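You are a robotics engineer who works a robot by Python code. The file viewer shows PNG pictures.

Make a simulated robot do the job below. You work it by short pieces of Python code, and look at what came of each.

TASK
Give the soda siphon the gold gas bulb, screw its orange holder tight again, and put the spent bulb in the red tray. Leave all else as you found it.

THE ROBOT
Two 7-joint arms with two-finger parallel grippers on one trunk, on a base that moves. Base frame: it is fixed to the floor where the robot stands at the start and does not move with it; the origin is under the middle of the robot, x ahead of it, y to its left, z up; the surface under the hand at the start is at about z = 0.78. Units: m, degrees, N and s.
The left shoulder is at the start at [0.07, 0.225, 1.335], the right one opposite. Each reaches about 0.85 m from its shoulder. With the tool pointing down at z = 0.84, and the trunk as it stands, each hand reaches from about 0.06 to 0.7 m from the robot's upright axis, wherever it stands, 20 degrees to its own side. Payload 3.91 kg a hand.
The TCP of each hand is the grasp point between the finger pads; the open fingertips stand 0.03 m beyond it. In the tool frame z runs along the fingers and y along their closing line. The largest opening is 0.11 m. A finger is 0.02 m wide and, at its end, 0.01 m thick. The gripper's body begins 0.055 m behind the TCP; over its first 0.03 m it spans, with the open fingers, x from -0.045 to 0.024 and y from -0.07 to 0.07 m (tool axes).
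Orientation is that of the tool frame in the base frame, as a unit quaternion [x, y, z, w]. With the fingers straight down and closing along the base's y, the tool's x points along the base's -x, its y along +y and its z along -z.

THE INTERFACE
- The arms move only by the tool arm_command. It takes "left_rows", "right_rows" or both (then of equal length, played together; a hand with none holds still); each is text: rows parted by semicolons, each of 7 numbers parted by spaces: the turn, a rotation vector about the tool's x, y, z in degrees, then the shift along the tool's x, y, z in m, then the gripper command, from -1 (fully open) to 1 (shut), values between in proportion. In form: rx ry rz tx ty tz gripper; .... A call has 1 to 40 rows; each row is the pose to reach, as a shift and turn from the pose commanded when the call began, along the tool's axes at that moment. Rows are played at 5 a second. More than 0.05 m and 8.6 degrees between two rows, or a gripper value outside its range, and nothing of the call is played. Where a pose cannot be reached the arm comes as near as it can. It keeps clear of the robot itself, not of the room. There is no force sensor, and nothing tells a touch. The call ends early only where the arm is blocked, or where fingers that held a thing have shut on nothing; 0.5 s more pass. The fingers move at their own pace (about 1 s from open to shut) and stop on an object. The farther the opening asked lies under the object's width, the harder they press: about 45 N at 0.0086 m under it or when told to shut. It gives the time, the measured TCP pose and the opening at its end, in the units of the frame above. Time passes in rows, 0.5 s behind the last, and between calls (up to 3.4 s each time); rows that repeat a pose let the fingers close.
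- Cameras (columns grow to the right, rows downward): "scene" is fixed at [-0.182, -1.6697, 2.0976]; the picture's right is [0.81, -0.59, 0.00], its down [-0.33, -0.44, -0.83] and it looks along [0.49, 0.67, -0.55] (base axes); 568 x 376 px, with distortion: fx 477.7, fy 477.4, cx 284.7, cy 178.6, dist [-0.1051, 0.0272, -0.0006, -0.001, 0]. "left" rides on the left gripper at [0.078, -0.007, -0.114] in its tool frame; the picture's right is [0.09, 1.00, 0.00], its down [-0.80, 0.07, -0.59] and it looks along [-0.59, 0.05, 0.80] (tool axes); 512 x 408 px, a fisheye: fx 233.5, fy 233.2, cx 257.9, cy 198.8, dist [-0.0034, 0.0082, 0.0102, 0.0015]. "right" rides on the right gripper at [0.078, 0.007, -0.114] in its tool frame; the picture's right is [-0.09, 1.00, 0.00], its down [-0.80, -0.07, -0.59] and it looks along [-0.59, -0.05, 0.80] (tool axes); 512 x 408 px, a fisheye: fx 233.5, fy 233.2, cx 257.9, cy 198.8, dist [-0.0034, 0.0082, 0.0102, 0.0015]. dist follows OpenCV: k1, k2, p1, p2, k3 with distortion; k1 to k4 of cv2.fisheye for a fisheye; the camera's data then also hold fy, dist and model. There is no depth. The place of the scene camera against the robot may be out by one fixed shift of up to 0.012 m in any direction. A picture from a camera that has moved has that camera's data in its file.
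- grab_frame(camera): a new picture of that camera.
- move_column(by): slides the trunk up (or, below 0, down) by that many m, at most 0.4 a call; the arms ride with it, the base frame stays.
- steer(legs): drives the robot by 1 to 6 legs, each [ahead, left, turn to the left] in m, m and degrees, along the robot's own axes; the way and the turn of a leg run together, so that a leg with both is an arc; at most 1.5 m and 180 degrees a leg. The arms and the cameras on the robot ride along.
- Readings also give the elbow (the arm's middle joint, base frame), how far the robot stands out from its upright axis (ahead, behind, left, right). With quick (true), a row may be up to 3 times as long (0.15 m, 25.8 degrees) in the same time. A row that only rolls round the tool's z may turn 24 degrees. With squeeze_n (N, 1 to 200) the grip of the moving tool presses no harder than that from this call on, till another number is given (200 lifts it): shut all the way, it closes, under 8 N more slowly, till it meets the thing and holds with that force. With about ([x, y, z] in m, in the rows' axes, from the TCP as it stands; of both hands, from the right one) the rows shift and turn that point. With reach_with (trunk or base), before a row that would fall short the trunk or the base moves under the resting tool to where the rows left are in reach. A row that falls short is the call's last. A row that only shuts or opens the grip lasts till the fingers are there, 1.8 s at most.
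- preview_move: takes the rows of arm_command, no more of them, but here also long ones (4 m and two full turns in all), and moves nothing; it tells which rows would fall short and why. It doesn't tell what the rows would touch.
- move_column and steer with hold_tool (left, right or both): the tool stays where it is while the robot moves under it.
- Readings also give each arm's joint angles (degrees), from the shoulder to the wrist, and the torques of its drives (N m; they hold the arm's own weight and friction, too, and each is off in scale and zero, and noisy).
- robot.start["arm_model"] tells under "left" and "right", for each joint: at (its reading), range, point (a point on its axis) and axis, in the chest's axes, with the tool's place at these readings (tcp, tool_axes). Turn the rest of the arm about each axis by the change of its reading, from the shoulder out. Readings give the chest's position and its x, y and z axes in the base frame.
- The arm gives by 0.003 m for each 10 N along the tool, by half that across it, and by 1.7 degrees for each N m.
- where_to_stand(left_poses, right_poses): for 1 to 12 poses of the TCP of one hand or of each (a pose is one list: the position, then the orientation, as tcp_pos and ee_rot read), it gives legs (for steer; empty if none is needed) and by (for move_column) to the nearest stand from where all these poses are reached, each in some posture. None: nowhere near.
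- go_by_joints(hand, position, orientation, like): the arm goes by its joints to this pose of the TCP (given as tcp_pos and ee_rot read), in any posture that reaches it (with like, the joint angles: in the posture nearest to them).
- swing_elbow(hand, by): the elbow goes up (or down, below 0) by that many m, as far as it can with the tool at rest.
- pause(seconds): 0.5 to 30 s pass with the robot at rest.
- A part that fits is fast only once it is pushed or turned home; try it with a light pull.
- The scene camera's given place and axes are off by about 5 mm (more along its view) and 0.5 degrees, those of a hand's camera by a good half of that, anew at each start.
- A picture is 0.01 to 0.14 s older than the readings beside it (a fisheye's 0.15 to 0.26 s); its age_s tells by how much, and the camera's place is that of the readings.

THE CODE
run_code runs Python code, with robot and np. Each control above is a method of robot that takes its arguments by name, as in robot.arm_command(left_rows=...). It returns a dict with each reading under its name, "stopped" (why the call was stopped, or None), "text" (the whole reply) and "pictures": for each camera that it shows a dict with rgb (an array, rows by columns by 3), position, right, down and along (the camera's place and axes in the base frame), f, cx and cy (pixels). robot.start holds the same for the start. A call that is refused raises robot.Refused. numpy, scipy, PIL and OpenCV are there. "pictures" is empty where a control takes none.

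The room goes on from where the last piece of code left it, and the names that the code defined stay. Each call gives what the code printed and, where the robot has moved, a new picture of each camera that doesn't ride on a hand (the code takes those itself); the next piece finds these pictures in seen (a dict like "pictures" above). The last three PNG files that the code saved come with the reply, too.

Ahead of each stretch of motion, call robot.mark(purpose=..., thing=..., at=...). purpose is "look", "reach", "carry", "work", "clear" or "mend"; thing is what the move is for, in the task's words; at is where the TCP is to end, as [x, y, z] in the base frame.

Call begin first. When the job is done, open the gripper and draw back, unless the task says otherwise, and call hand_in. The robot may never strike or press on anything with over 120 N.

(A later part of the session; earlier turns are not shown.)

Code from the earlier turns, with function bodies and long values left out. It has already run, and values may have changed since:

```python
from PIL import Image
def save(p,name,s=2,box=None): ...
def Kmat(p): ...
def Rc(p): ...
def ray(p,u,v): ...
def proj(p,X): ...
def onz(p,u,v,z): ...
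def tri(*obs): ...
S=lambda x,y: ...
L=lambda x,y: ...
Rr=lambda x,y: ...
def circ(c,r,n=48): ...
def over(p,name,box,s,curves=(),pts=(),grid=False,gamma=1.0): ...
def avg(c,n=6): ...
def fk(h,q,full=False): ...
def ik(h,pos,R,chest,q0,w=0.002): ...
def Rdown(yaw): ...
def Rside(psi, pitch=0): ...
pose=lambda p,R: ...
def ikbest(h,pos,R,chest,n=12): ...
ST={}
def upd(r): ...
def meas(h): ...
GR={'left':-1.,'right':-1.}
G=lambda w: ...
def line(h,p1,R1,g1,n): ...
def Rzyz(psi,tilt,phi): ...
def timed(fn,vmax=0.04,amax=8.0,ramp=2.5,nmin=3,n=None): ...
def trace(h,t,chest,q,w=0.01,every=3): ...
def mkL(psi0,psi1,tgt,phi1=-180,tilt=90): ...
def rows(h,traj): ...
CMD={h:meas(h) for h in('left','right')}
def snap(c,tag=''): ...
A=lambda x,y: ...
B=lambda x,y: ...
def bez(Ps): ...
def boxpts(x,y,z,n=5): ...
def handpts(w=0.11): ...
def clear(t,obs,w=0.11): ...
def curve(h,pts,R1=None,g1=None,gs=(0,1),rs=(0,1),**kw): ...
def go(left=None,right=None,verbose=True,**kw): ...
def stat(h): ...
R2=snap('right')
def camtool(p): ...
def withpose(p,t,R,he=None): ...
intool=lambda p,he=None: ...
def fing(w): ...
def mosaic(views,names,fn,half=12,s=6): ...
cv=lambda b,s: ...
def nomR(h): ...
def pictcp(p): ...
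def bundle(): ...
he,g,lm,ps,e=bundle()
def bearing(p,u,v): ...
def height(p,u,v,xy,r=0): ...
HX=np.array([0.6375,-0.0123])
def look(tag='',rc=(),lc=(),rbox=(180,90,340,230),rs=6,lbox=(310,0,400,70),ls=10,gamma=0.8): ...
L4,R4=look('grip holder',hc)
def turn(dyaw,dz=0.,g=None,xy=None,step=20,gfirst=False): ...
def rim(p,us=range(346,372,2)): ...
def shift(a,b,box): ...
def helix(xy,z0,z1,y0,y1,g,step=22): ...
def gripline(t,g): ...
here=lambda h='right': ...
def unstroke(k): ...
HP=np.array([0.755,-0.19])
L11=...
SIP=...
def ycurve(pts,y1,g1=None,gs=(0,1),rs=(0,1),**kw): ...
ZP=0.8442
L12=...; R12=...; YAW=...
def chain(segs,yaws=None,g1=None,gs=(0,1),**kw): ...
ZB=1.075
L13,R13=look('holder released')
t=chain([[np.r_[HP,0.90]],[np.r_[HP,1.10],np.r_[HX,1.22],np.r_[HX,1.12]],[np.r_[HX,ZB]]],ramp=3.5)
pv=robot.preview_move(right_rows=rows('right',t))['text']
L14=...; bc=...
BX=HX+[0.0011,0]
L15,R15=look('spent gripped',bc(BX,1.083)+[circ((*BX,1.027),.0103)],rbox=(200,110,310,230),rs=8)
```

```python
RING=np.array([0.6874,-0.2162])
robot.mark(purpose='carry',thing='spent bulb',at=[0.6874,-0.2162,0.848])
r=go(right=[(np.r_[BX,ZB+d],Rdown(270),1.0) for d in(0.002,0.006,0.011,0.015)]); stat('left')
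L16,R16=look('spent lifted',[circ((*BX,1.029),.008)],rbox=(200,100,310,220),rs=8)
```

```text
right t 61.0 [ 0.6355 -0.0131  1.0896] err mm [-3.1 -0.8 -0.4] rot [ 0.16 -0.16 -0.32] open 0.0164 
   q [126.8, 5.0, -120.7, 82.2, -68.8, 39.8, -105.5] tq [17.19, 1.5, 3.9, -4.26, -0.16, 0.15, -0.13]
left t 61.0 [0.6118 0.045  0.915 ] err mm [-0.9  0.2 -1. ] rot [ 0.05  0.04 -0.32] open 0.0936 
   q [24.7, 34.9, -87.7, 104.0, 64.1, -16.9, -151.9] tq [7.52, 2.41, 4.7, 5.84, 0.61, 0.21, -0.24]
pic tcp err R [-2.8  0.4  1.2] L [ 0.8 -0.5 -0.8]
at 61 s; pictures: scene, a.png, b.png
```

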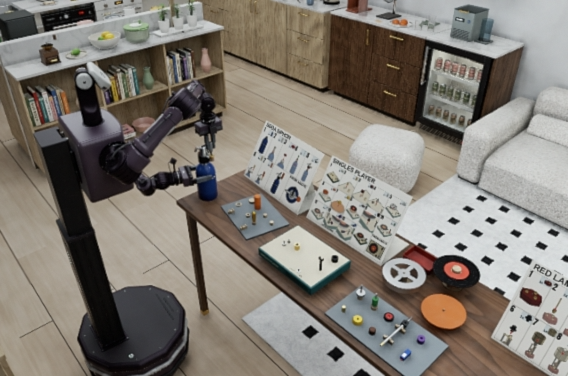

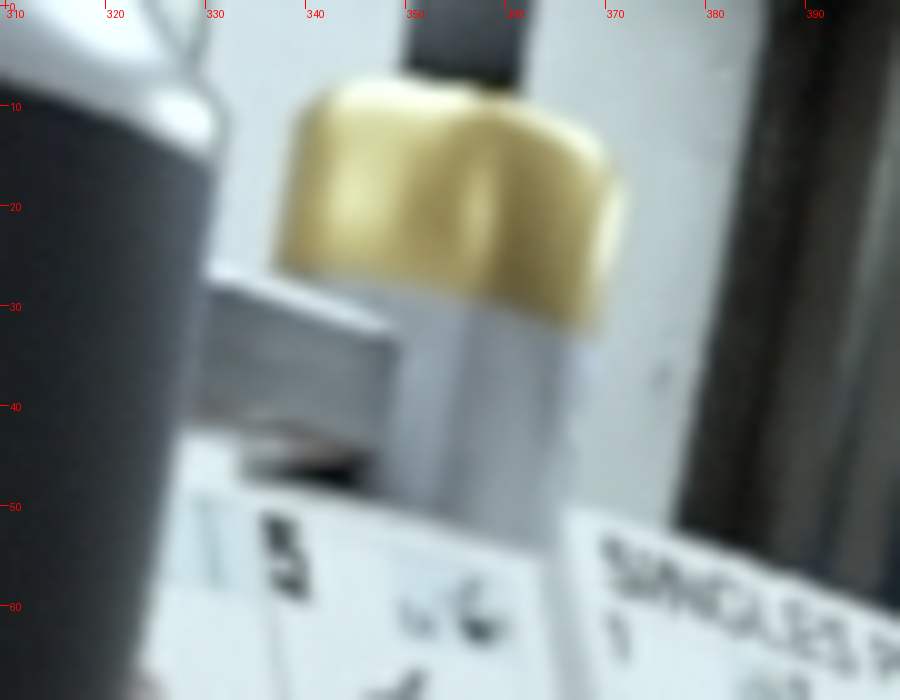

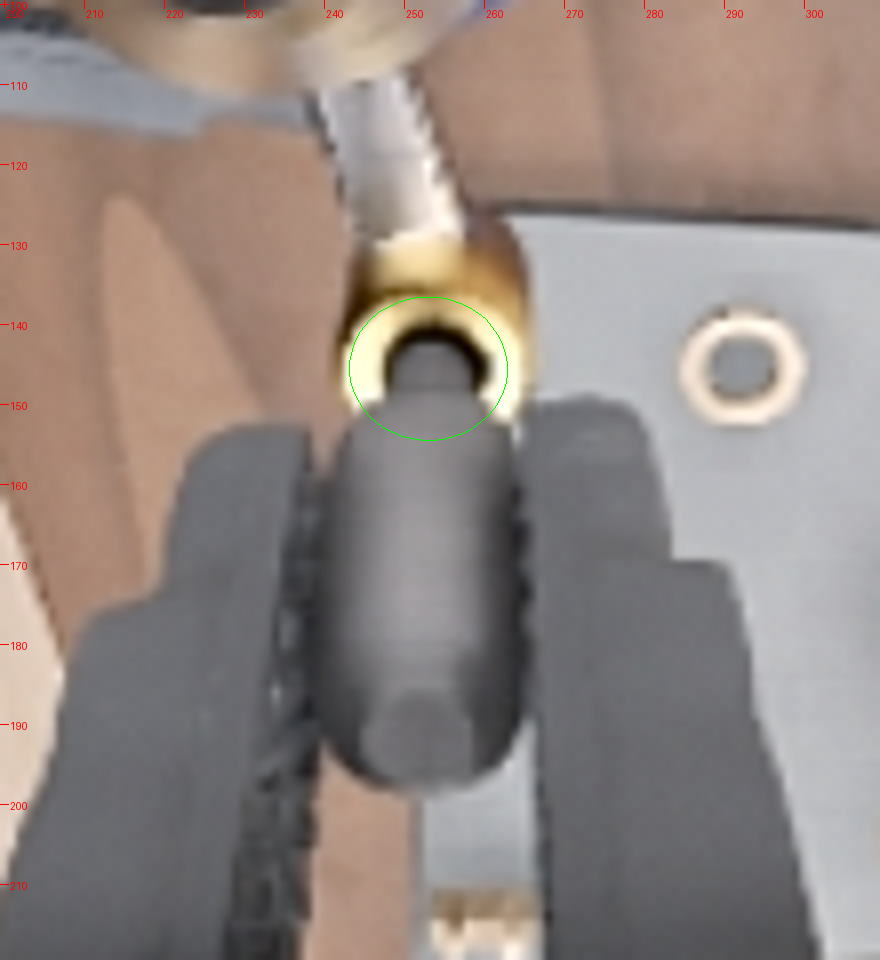

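```python
t=chain([[np.r_[BX,1.14],np.r_[RING,1.20],np.r_[RING,0.97],np.r_[RING,0.867]]],ramp=3.5)
print(len(t),clear(t,SIP[:-108],0.02)); print(np.array([p for p,R,g in t[:6]])); pv=robot.preview_move(right_rows=rows('right',t))['text']; print(pv)
if 'every' in pv:
    r=go(right=t)
    L17,R17=look('over ring',[circ((*RING,0.8023),.0095)],rbox=(200,100,310,220),rs=8,lbox=(370,150,450,230),ls=10)
```

```text
14 [0.035 0.05  0.077 0.113 0.145 0.165 0.155 0.146 0.139 0.131 0.13  0.124
 0.117 0.116]
[[ 0.6388 -0.0132  1.0955]
 [ 0.6411 -0.0226  1.1091]
 [ 0.6467 -0.0463  1.1229]
 [ 0.6558 -0.084   1.1288]
 [ 0.6647 -0.1212  1.1204]
 [ 0.6723 -0.1533  1.0991]]
every row is in reach
right t 64.3 [ 0.6845 -0.2154  0.8679] err mm [-2.9  0.8  0.9] rot [ 0.08 -0.08 -0.32] open 0.0164 
   q [97.7, 28.6, -124.7, 74.8, -61.5, 14.2, -132.4] tq [19.0, -2.13, 4.86, -1.66, -0.16, 0.15, -0.1]
pic tcp err R [-0.9 -1.2  0.6] L [ 1.  -0.4  0.4]
at 64 s; pictures: scene, a.png, b.png
```

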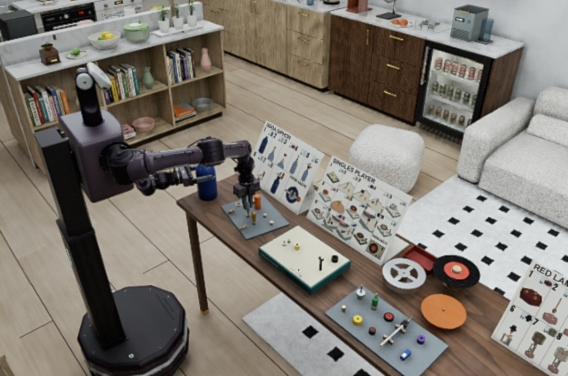

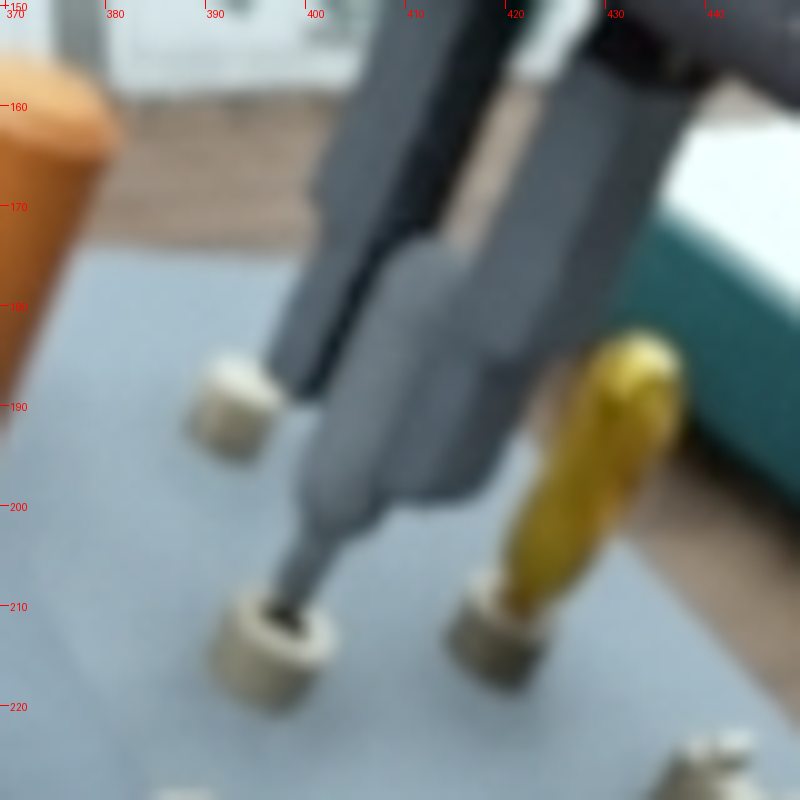

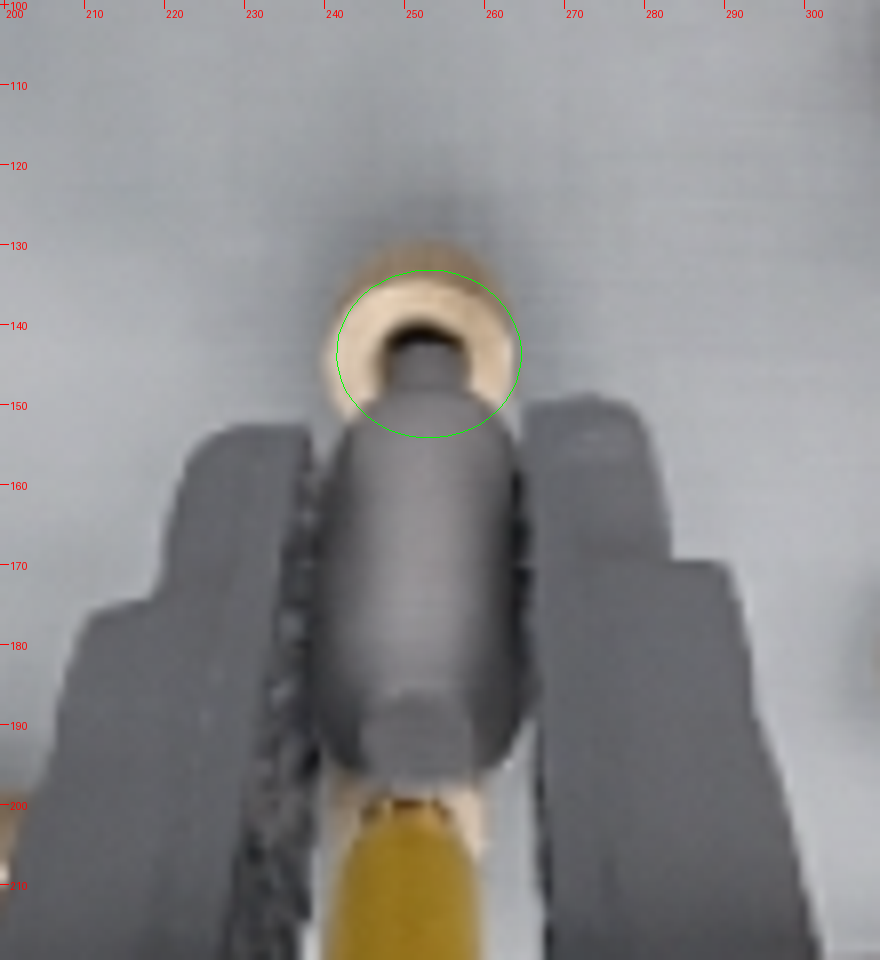

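```python
RING=RING+[-0.0007,-0.0001]
r=go(right=[(np.r_[RING,z],Rdown(270),1.0) for z in(0.866,0.8645,0.862,0.859,0.856,0.8535,0.852)])
L18,R18=look('in ring',[circ((*RING,0.8023),.0095)],rbox=(200,100,310,220),rs=8,lbox=(370,150,450,230),ls=10)
```

```text
right t 66.0 [ 0.6847 -0.2168  0.8521] err mm [-2.  -0.5  0.1] rot [ 0.16 -0.16 -0.32] open 0.0164 
   q [95.9, 27.8, -125.1, 73.4, -60.2, 13.7, -132.5] tq [19.78, -2.31, 5.38, -1.51, 0.29, 0.1, -0.07]
pic tcp err R [-1.8 -1.2 -0.2] L [ 0.9 -0.4  0.4]
at 66 s; pictures: scene, a.png, b.png
```

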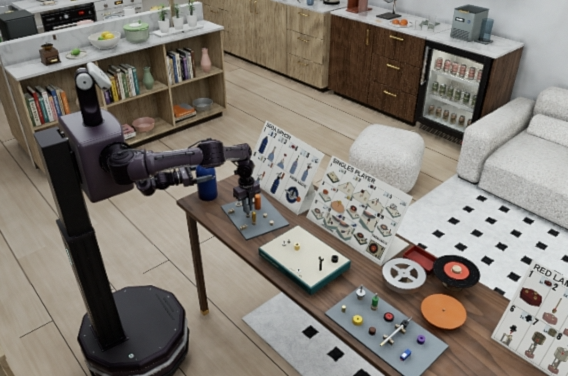

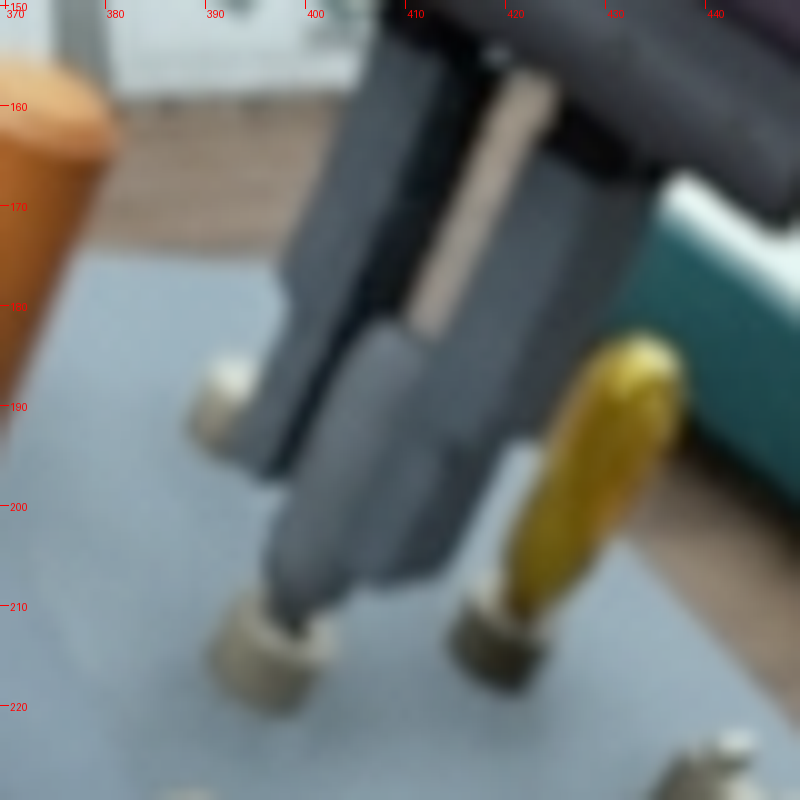

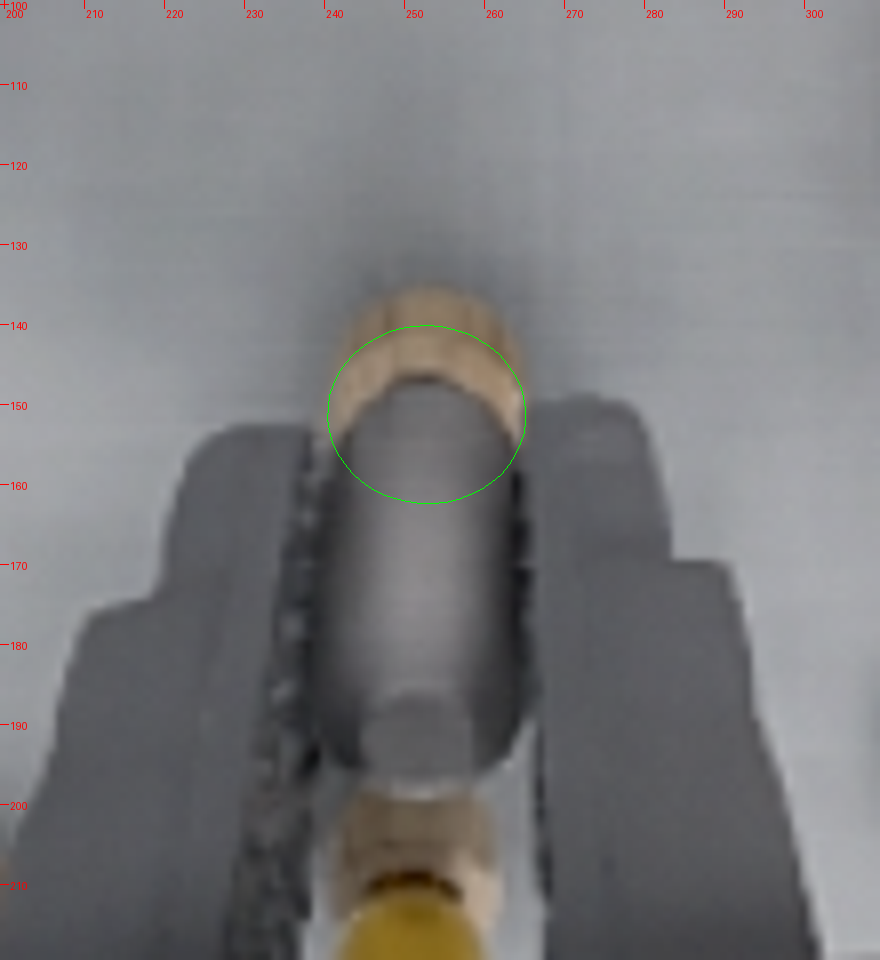

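```python
fl=cv((370,150),10); fr=cv((200,100),8)
print('gold ring R18',onz(R18,*fr(414,900),0.8023),'R17',onz(R17,*fr(405,826),0.8023))
print('L ring',onz(L17,*fl(285,618),0.8023),'L goldring',onz(L17,*fl(516,598),0.8023))
GX=np.array([0.6868,-0.276])
gc=lambda xy:[circ((*xy,0.8023),.0095),circ((*xy,0.849),.0088)]
over(R17,'a.png',(200,170,310,235),10,gc(GX),grid=True)
a=withpose(R2,np.array([0.632,-0.0145,1.135]),Rdown(0)); over(a,'b.png',(100,100,180,160),12,gc(GX)+gc(RING)[:1],grid=True)
off=onz(L17,*fl(285,618),0.8023)[:2]-RING
over(L18,'c.png',(370,150,450,230),10,gc(GX+off)+gc(RING+off),grid=True)
```

```text
gold ring R18 [ 0.6792 -0.276   0.8023] R17 [ 0.6785 -0.2767  0.8023]
L ring [ 0.684  -0.2195  0.8023] L goldring [ 0.6781 -0.2807  0.8023]
at 66 s; pictures: a.png, b.png, c.png
```

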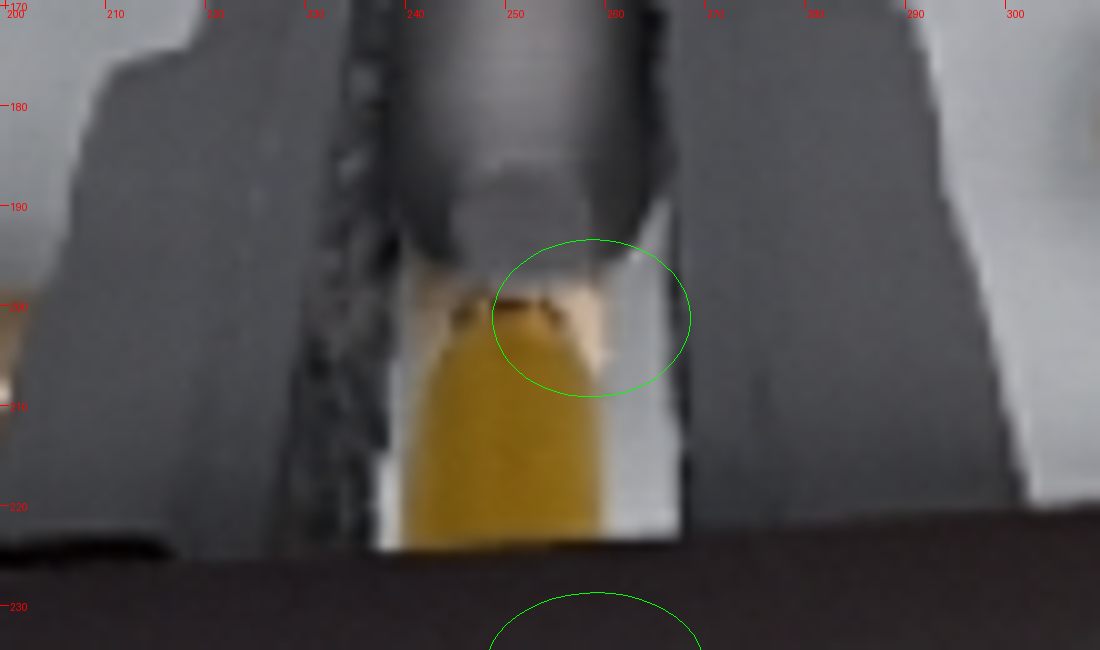

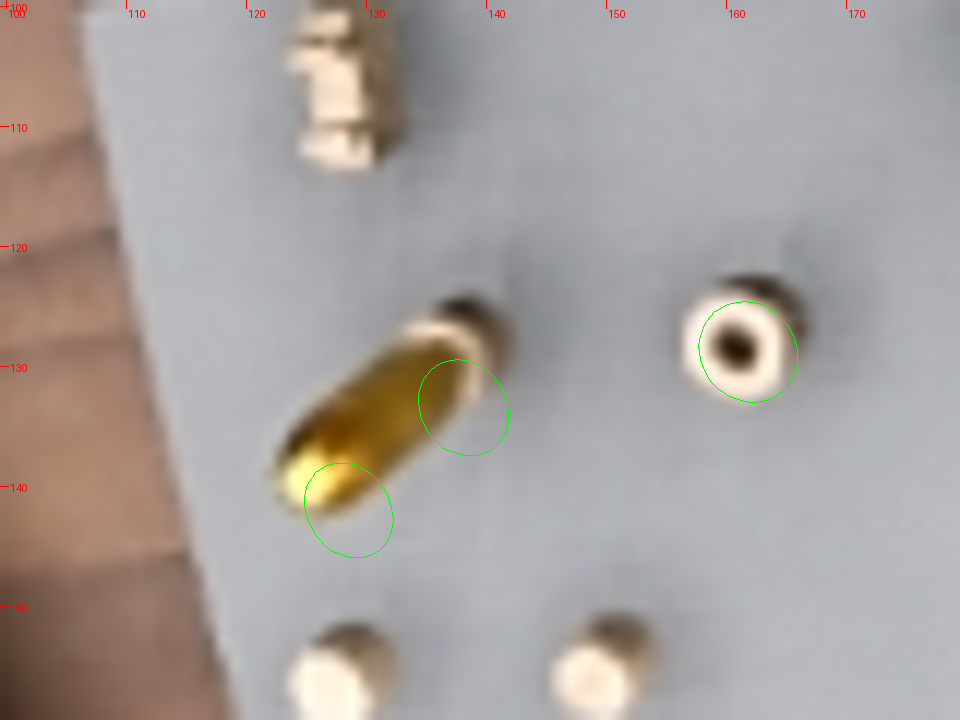

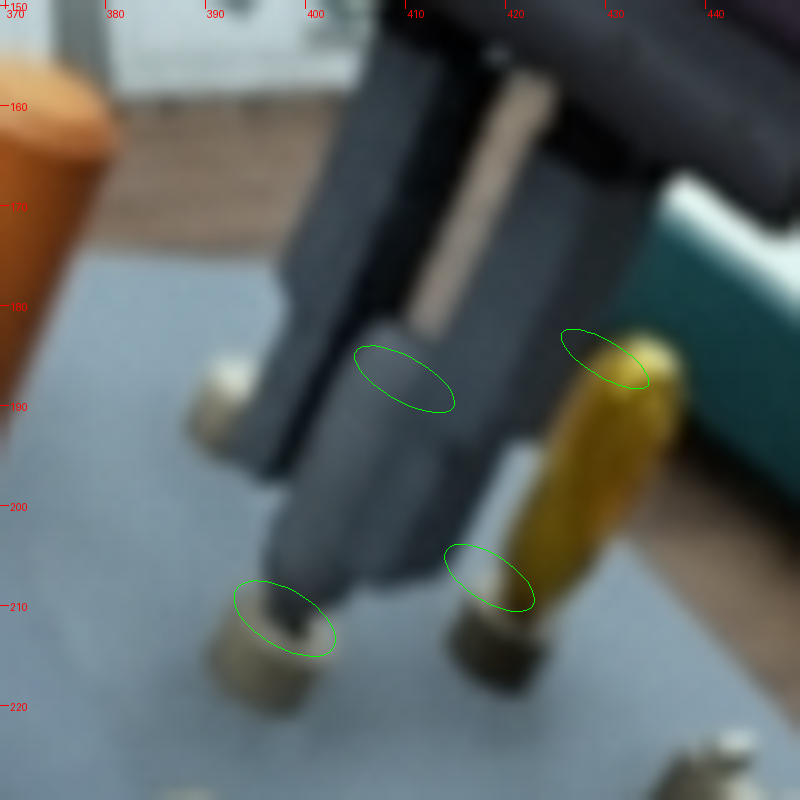

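```python
GX=np.array([0.6793,-0.2761]); ZG=0.8503
robot.mark(purpose='clear',thing='spent bulb',at=[float(RING[0]),float(RING[1]),ZG])
r=go(right=[(np.r_[RING,ZG],Rdown(270),1.0),(np.r_[RING,ZG],Rdown(270),G(0.044))])
L19,R19=look('spent released',rbox=(200,100,310,220),rs=8,lbox=(370,150,450,230),ls=10)
robot.mark(purpose='reach',thing='gold gas bulb',at=[float(GX[0]),float(GX[1]),ZG])
r=go(right=curve('right',[np.r_[RING+[0,-0.025],ZG],np.r_[GX+[0,0.025],ZG],np.r_[GX,ZG]],vmax=0.02))
L20,R20=look('at gold',bc(GX,ZG+0.008)+[circ((*GX,0.8023),.0095)],rbox=(200,60,310,220),rs=7,lbox=(370,150,450,230),ls=10)
over(R19,'c.png',(200,100,310,220),7)
```

```text
right t 66.9 [ 0.6831 -0.2153  0.85  ] err mm [-3.6  1.  -0.3] rot [ 0.08  0.24 -0.32] open 0.0446 
   q [95.6, 28.1, -125.0, 73.5, -59.7, 13.5, -132.6] tq [19.51, -0.77, 5.17, -1.13, -0.01, -0.01, -0.05]
pic tcp err R [-1.2 -1.7  0.1] L [ 0.9 -0.4  0.4]
right t 68.9 [ 0.6761 -0.2781  0.8513] err mm [-3.2 -2.   1. ] rot [ 0.08  0.24 -0.32] open 0.0446 
   q [97.3, 35.5, -127.4, 75.5, -58.7, 13.7, -138.3] tq [18.62, -1.93, 5.01, -1.66, -0.14, 0.2, -0.05]
pic tcp err R [-1.9 -0.2  0.4] L [ 0.1  0.5 -0.6]
at 69 s; pictures: scene, a.png, b.png, c.png
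```

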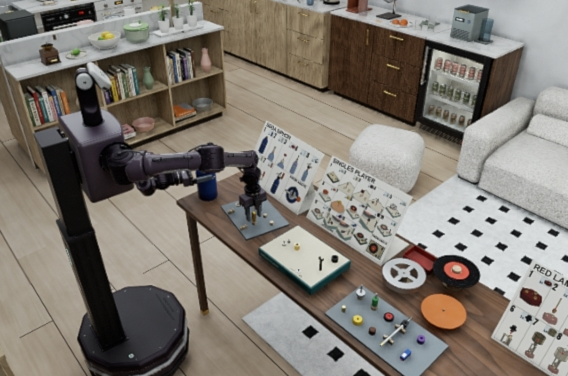

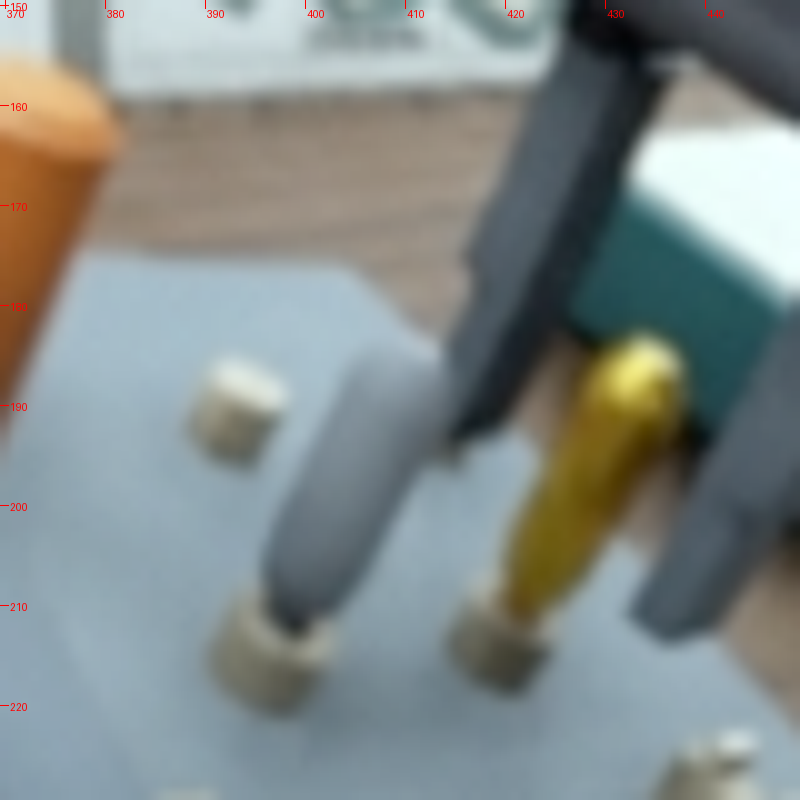

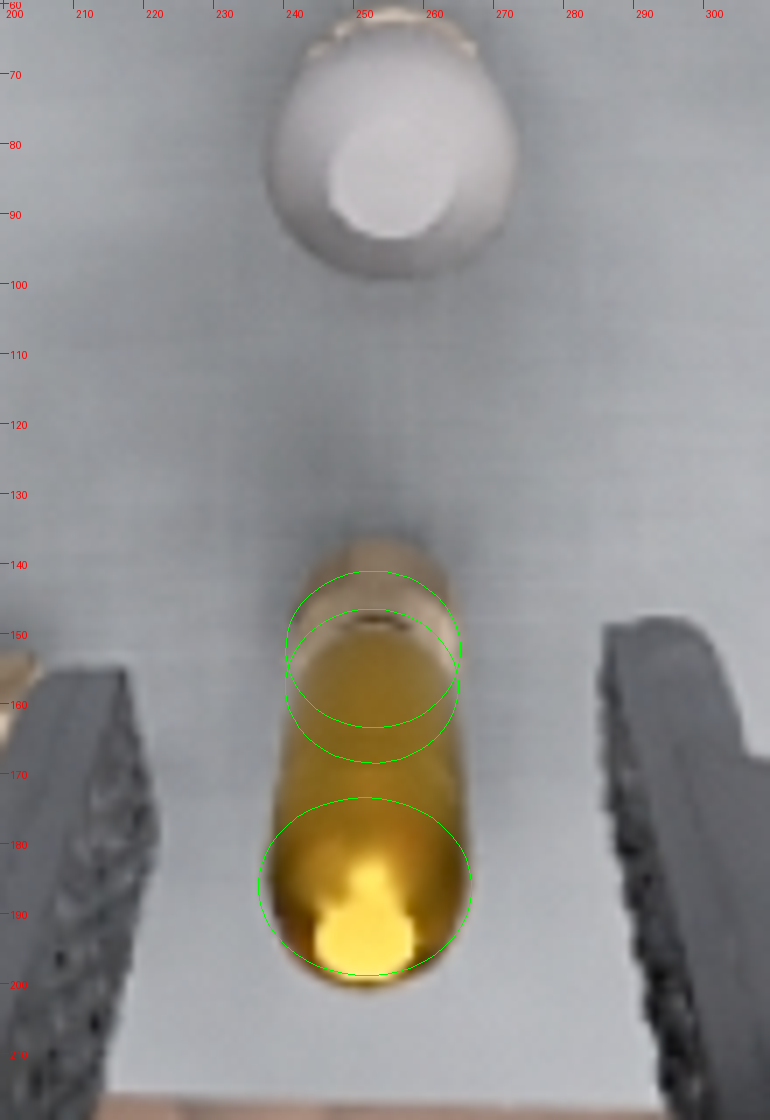

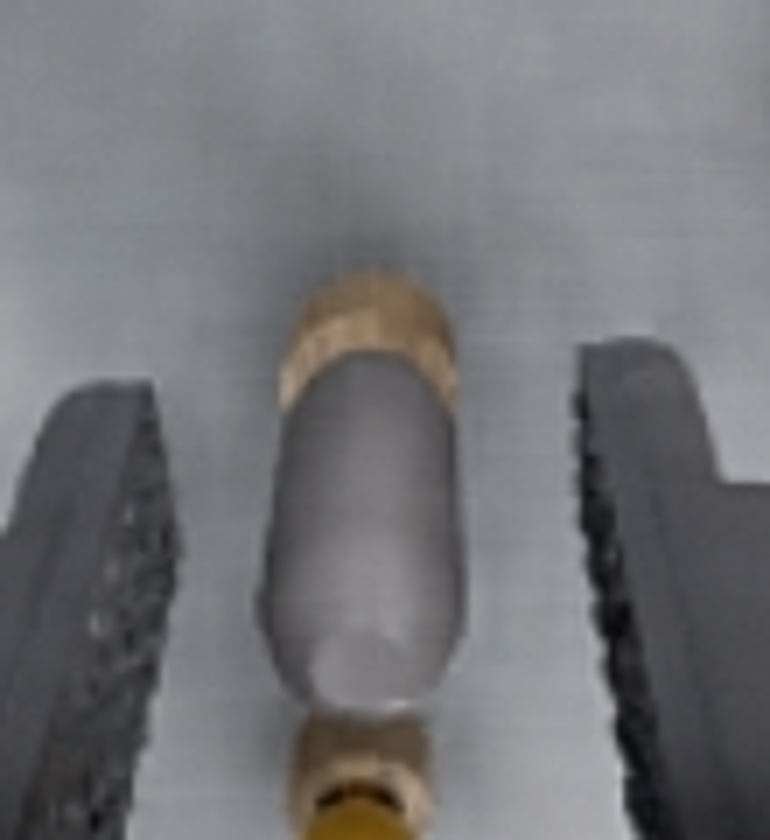

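```python
GX2=GX+[0,-0.001]
r=go(right=[(np.r_[GX2,ZG],Rdown(270),G(0.032)),(np.r_[GX2,ZG],Rdown(270),1.0)])
L21,R21=look('gold gripped')
if 0.014<ST['right_opening']<0.02:
    robot.mark(purpose='carry',thing='gold gas bulb',at=[float(BX[0]),float(BX[1]),ZB])
    t=chain([[np.r_[GX2,0.90]],[np.r_[GX2,1.13],np.r_[BX,1.23],np.r_[BX,1.094]]],ramp=4.5)
    print(np.array([p for p,R,g in t])); pv=robot.preview_move(right_rows=rows('right',t))['text']; print(pv)
    if 'every' in pv:
        r=go(right=t)
        L22,R22=look('gold over inlet',[circ((*BX,1.029),.008)],rbox=(200,100,310,220),rs=8)
        over(R21,'c.png',(200,100,310,220),8)
```

```text
right t 70.8 [ 0.6764 -0.2781  0.8513] err mm [-2.9 -1.   1. ] rot [ 0.    0.16 -0.32] open 0.0165 
   q [97.3, 35.4, -127.4, 75.4, -58.8, 13.6, -138.3] tq [18.4, -1.9, 5.12, -1.65, -0.16, 0.13, -0.07]
pic tcp err R [-1.4  0.2  1.1] L [ 0.1  0.5 -0.6]
[[ 0.6793 -0.2771  0.8545]
 [ 0.6793 -0.2771  0.867 ]
 [ 0.6793 -0.2771  0.8878]
 [ 0.6792 -0.2766  0.9169]
 [ 0.6785 -0.272   0.9541]
 [ 0.677  -0.2625  0.9902]
 [ 0.6748 -0.248   1.0247]
 [ 0.6719 -0.2289  1.0568]
 [ 0.6683 -0.2056  1.0859]
 [ 0.6641 -0.1785  1.1113]
 [ 0.6594 -0.1479  1.1324]
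 [ 0.6543 -0.1143  1.1479]
 [ 0.6487 -0.0781  1.1555]
 [ 0.6432 -0.042   1.1492]
 [ 0.6399 -0.0209  1.13  ]
 [ 0.6388 -0.0138  1.1106]
 [ 0.6386 -0.0124  1.0982]
 [ 0.6386 -0.0123  1.094 ]]
every row is in reach
right t 75.3 [ 0.6362 -0.013   1.0941] err mm [-2.4 -0.7  0.1] rot [ 0.    0.16 -0.32] open 0.0165 
   q [127.9, 5.0, -121.5, 82.5, -67.7, 40.7, -105.1] tq [16.96, 2.7, 3.98, -4.24, 0.01, 0.01, -0.08]
pic tcp err R [-2.1 -1.2  0.1] L [ 0.1  0.4 -0.7]
at 75 s; pictures: scene, a.png, b.png, c.png
```

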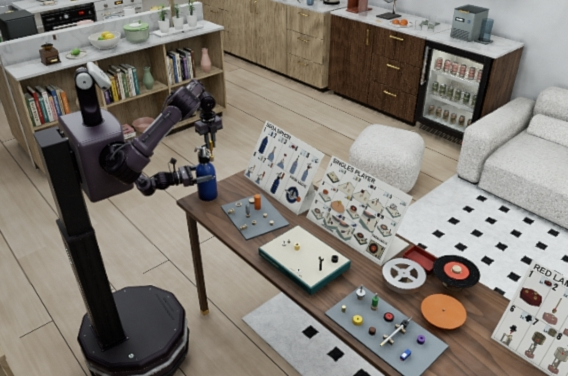

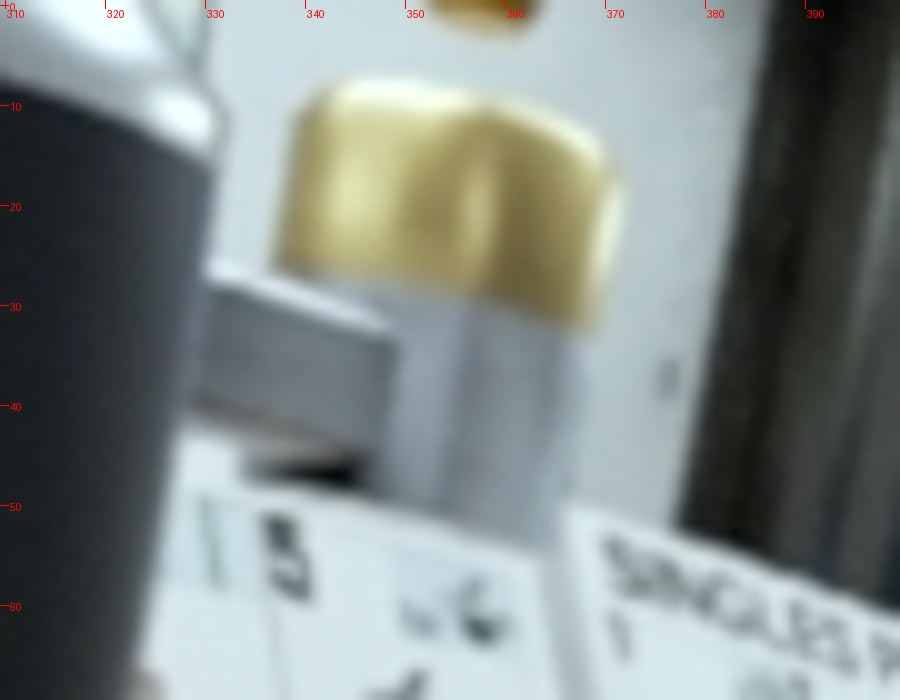

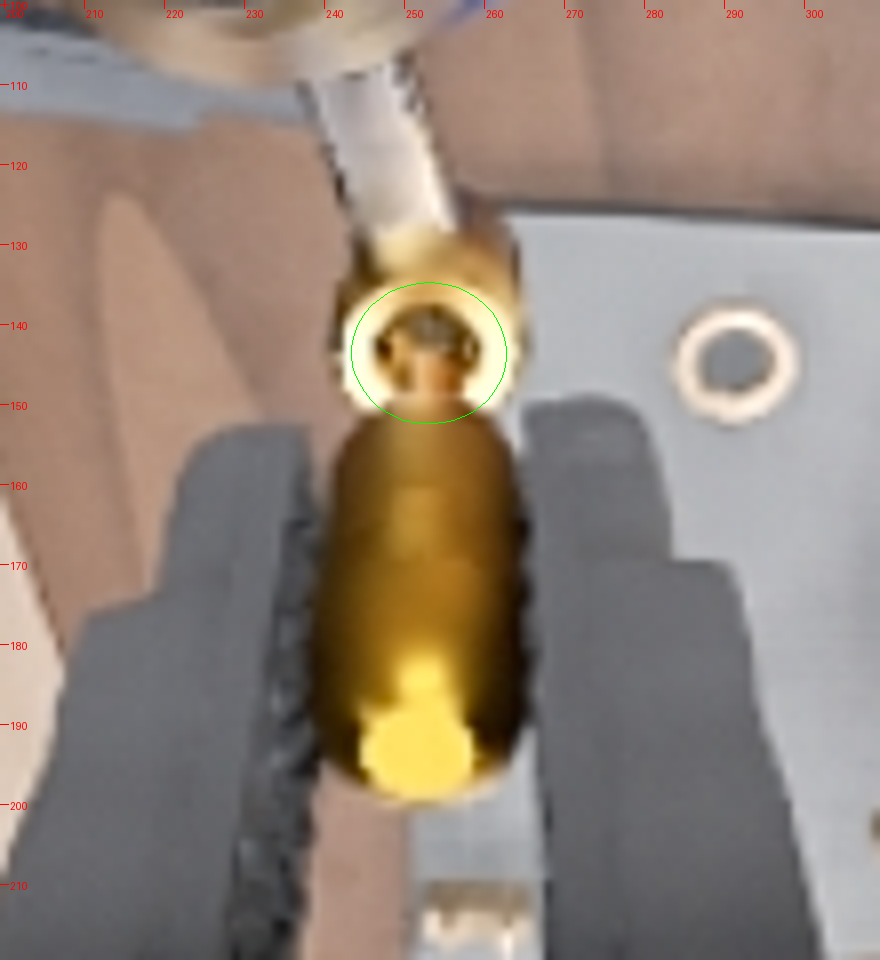

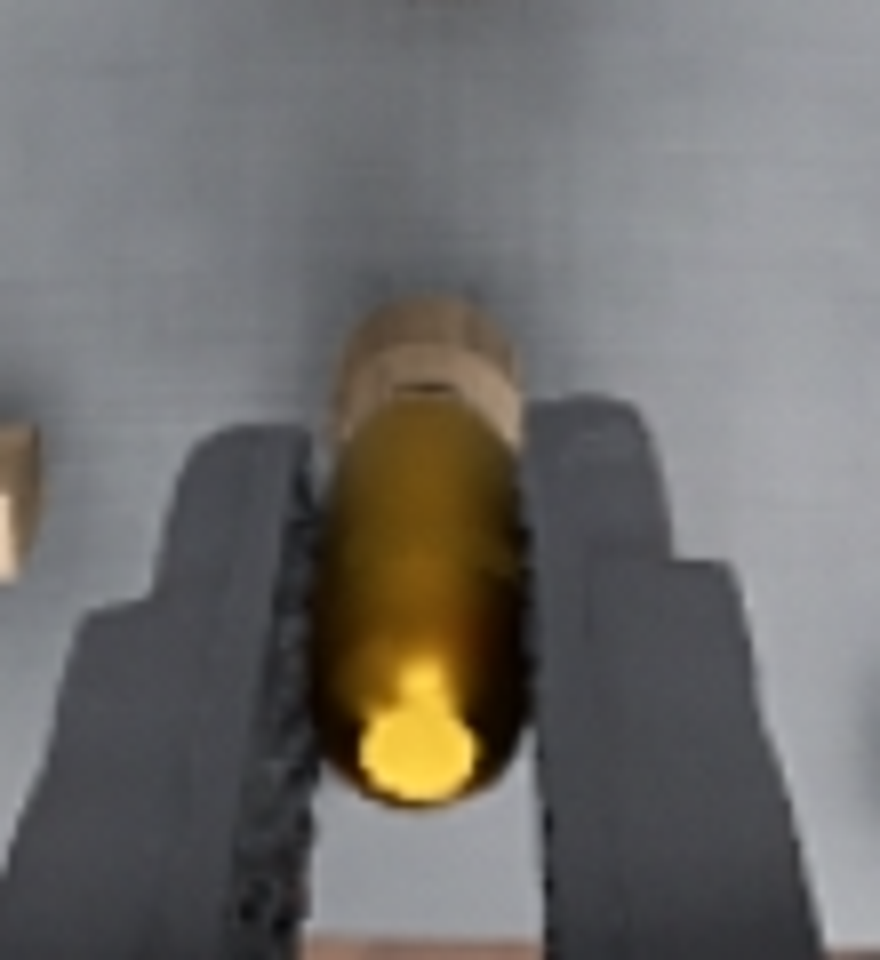

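```python
BX2=BX+[0,0.0007]
r=go(right=[(np.r_[BX2,z],Rdown(270),1.0) for z in(1.093,1.091,1.088,1.084,1.080,1.0765,1.074,1.0725)]); stat('left')
L23,R23=look('gold in inlet',[circ((*BX,1.029),.008)],rbox=(200,100,310,220),rs=8)
print('collar',shift(L4,L23,(300,60,335,100)),shift(L15,L23,(335,12,372,50)))
```

```text
right t 77.0 [ 0.6349 -0.0123  1.0751] err mm [-3.7 -0.7  2.6] rot [ 0.    0.   -0.08] open 0.0165 
   q [125.7, 5.0, -121.8, 83.1, -66.4, 38.4, -104.0] tq [15.62, 1.91, 3.5, -3.35, 0.2, -0.07, -0.04]
left t 77.0 [0.6117 0.0449 0.915 ] err mm [-1.   0.1 -1. ] rot [ 0.05  0.04 -0.32] open 0.0936 
   q [24.7, 34.9, -87.7, 103.9, 64.1, -16.9, -151.9] tq [7.87, 2.4, 4.38, 5.34, 0.49, 0.16, -0.24]
pic tcp err R [-0.9 -0.1  1.9] L [ 0.2  0.5 -0.6]
collar [-0.7  -0.24] [-0.06 -0.07]
at 77 s; pictures: scene, a.png, b.png
```

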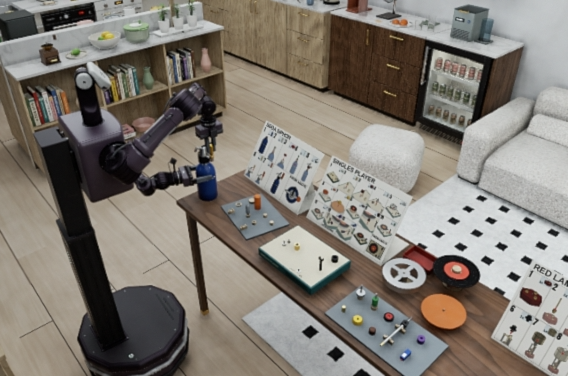

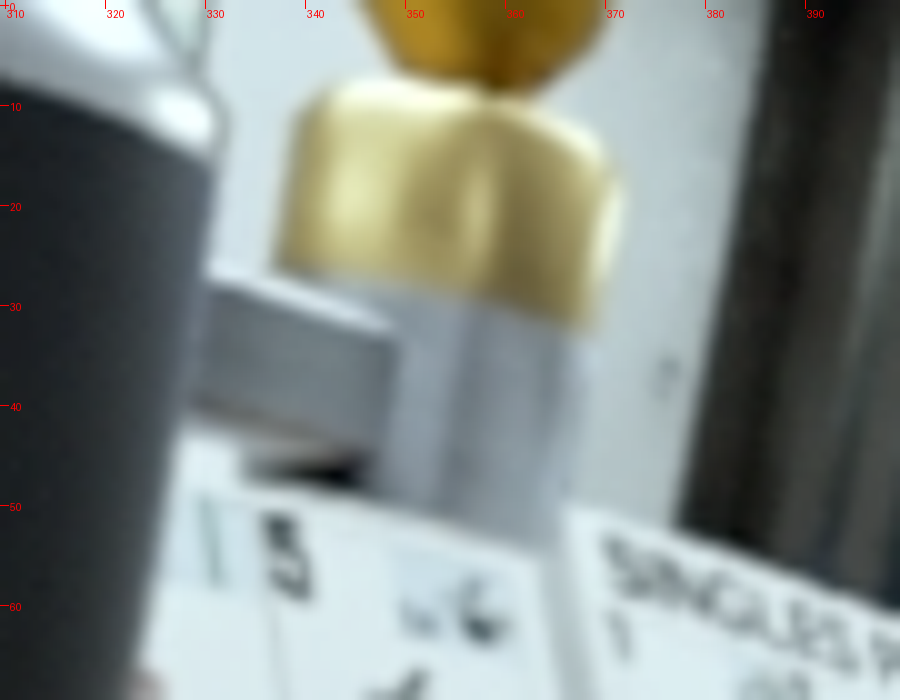

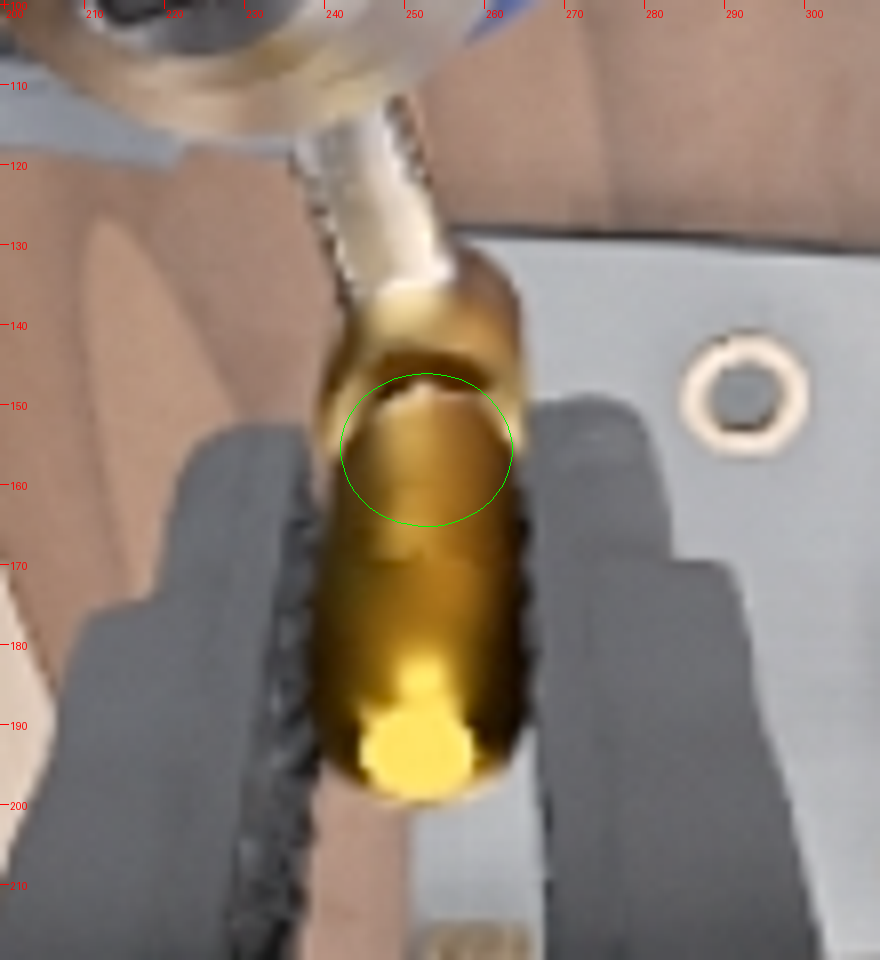

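```python
def widths(p,vs=range(0,8)):
    out=[]
    for v in vs:
        c=(p['rgb'][v,338:378,2].astype(float)/255)**2.2; lo=c[17:23].mean(); l=c[0:3].mean(); r_=c[35:38].mean()
        a=np.clip((l-c[:20])/(l-lo),0,1).sum(); b=np.clip((r_-c[20:37])/(r_-lo),0,1).sum(); out.append((round(a+b,1),round(357.5+(b-a)/2,1)))
    return np.array(out).T
for n,p in(('L11',L11),('L14',L14),('L15',L15),('L23',L23)): print(n,widths(p))
im=np.hstack([p['rgb'][0:36,330:380] for p in(L14,L23)]); im=np.vstack([im,np.repeat(im[...,2:3],3,2)])
Image.fromarray(im).resize((1300,936),Image.BICUBIC).save('a.png')
```

```text
L11 [[ 26.8  26.4  25.8  25.   23.9  22.9  21.7  19.5]
 [358.3 358.3 358.3 358.4 358.5 358.6 358.7 358.8]]
L14 [[ 27.   26.5  25.7  25.   24.   23.   21.8  19.6]
 [358.3 358.3 358.3 358.3 358.5 358.6 358.6 358.7]]
L15 [[ 26.7  26.3  25.7  24.7  23.8  22.8  21.7  19.8]
 [357.8 357.8 357.7 357.7 357.7 357.8 357.9 358. ]]
L23 [[ 25.7  24.9  24.1  23.   21.9  20.7  19.1  16.9]
 [357.9 358.  358.2 358.2 358.2 358.1 357.8 357.7]]
at 77 s; pictures: a.png
```

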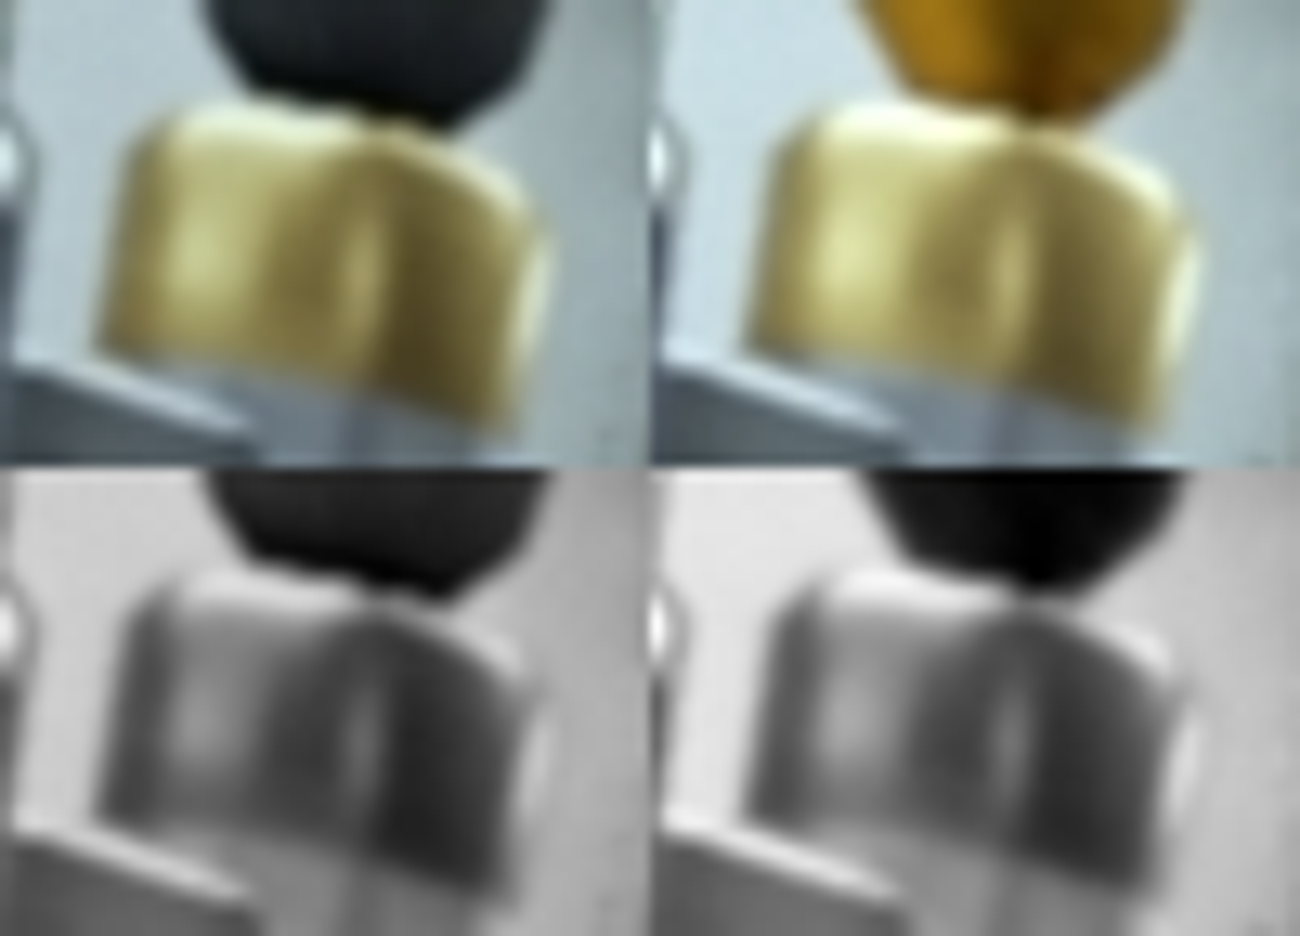

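```python
robot.mark(purpose='work',thing='gold gas bulb',at=[float(BX2[0]),float(BX2[1]),1.07])
r=go(right=[(np.r_[BX2,z],Rdown(270),1.0) for z in(1.071,1.070)]); stat('left')
L24,R24=look('gold pressed',[circ((*BX,1.029),.008)],rbox=(200,100,310,220),rs=8)
print('inlet',shift(L15,L24,(335,12,372,50)),'in hand',shift(R23,R24,(238,170,268,203))); print(widths(L24))
```

```text
right t 77.6 [ 0.6348 -0.0124  1.075 ] err mm [-3.8 -0.8  5. ] rot [-0.16  0.   -0.08] open 0.0165 
   q [125.6, 5.0, -121.8, 83.1, -66.3, 38.2, -103.9] tq [12.2, 0.11, 2.42, -2.66, 0.26, 0.04, -0.12]
left t 77.6 [0.6117 0.0449 0.915 ] err mm [-1.   0.1 -1. ] rot [ 0.13  0.03 -0.24] open 0.0936 
   q [24.7, 34.8, -87.6, 103.8, 64.0, -16.9, -151.8] tq [7.85, 1.64, 4.59, 6.42, 0.56, 0.4, -0.19]
pic tcp err R [-1.  -0.2  4.3] L [ 0.2  0.4 -0.6]
inlet [-0.06 -0.06] in hand [0.   0.01]
[[ 26.8  26.3  25.6  24.7  23.9  22.9  21.8  19.8]
 [357.7 357.7 357.7 357.8 358.  358.1 358.1 358.1]]
at 78 s; pictures: scene, a.png, b.png
```

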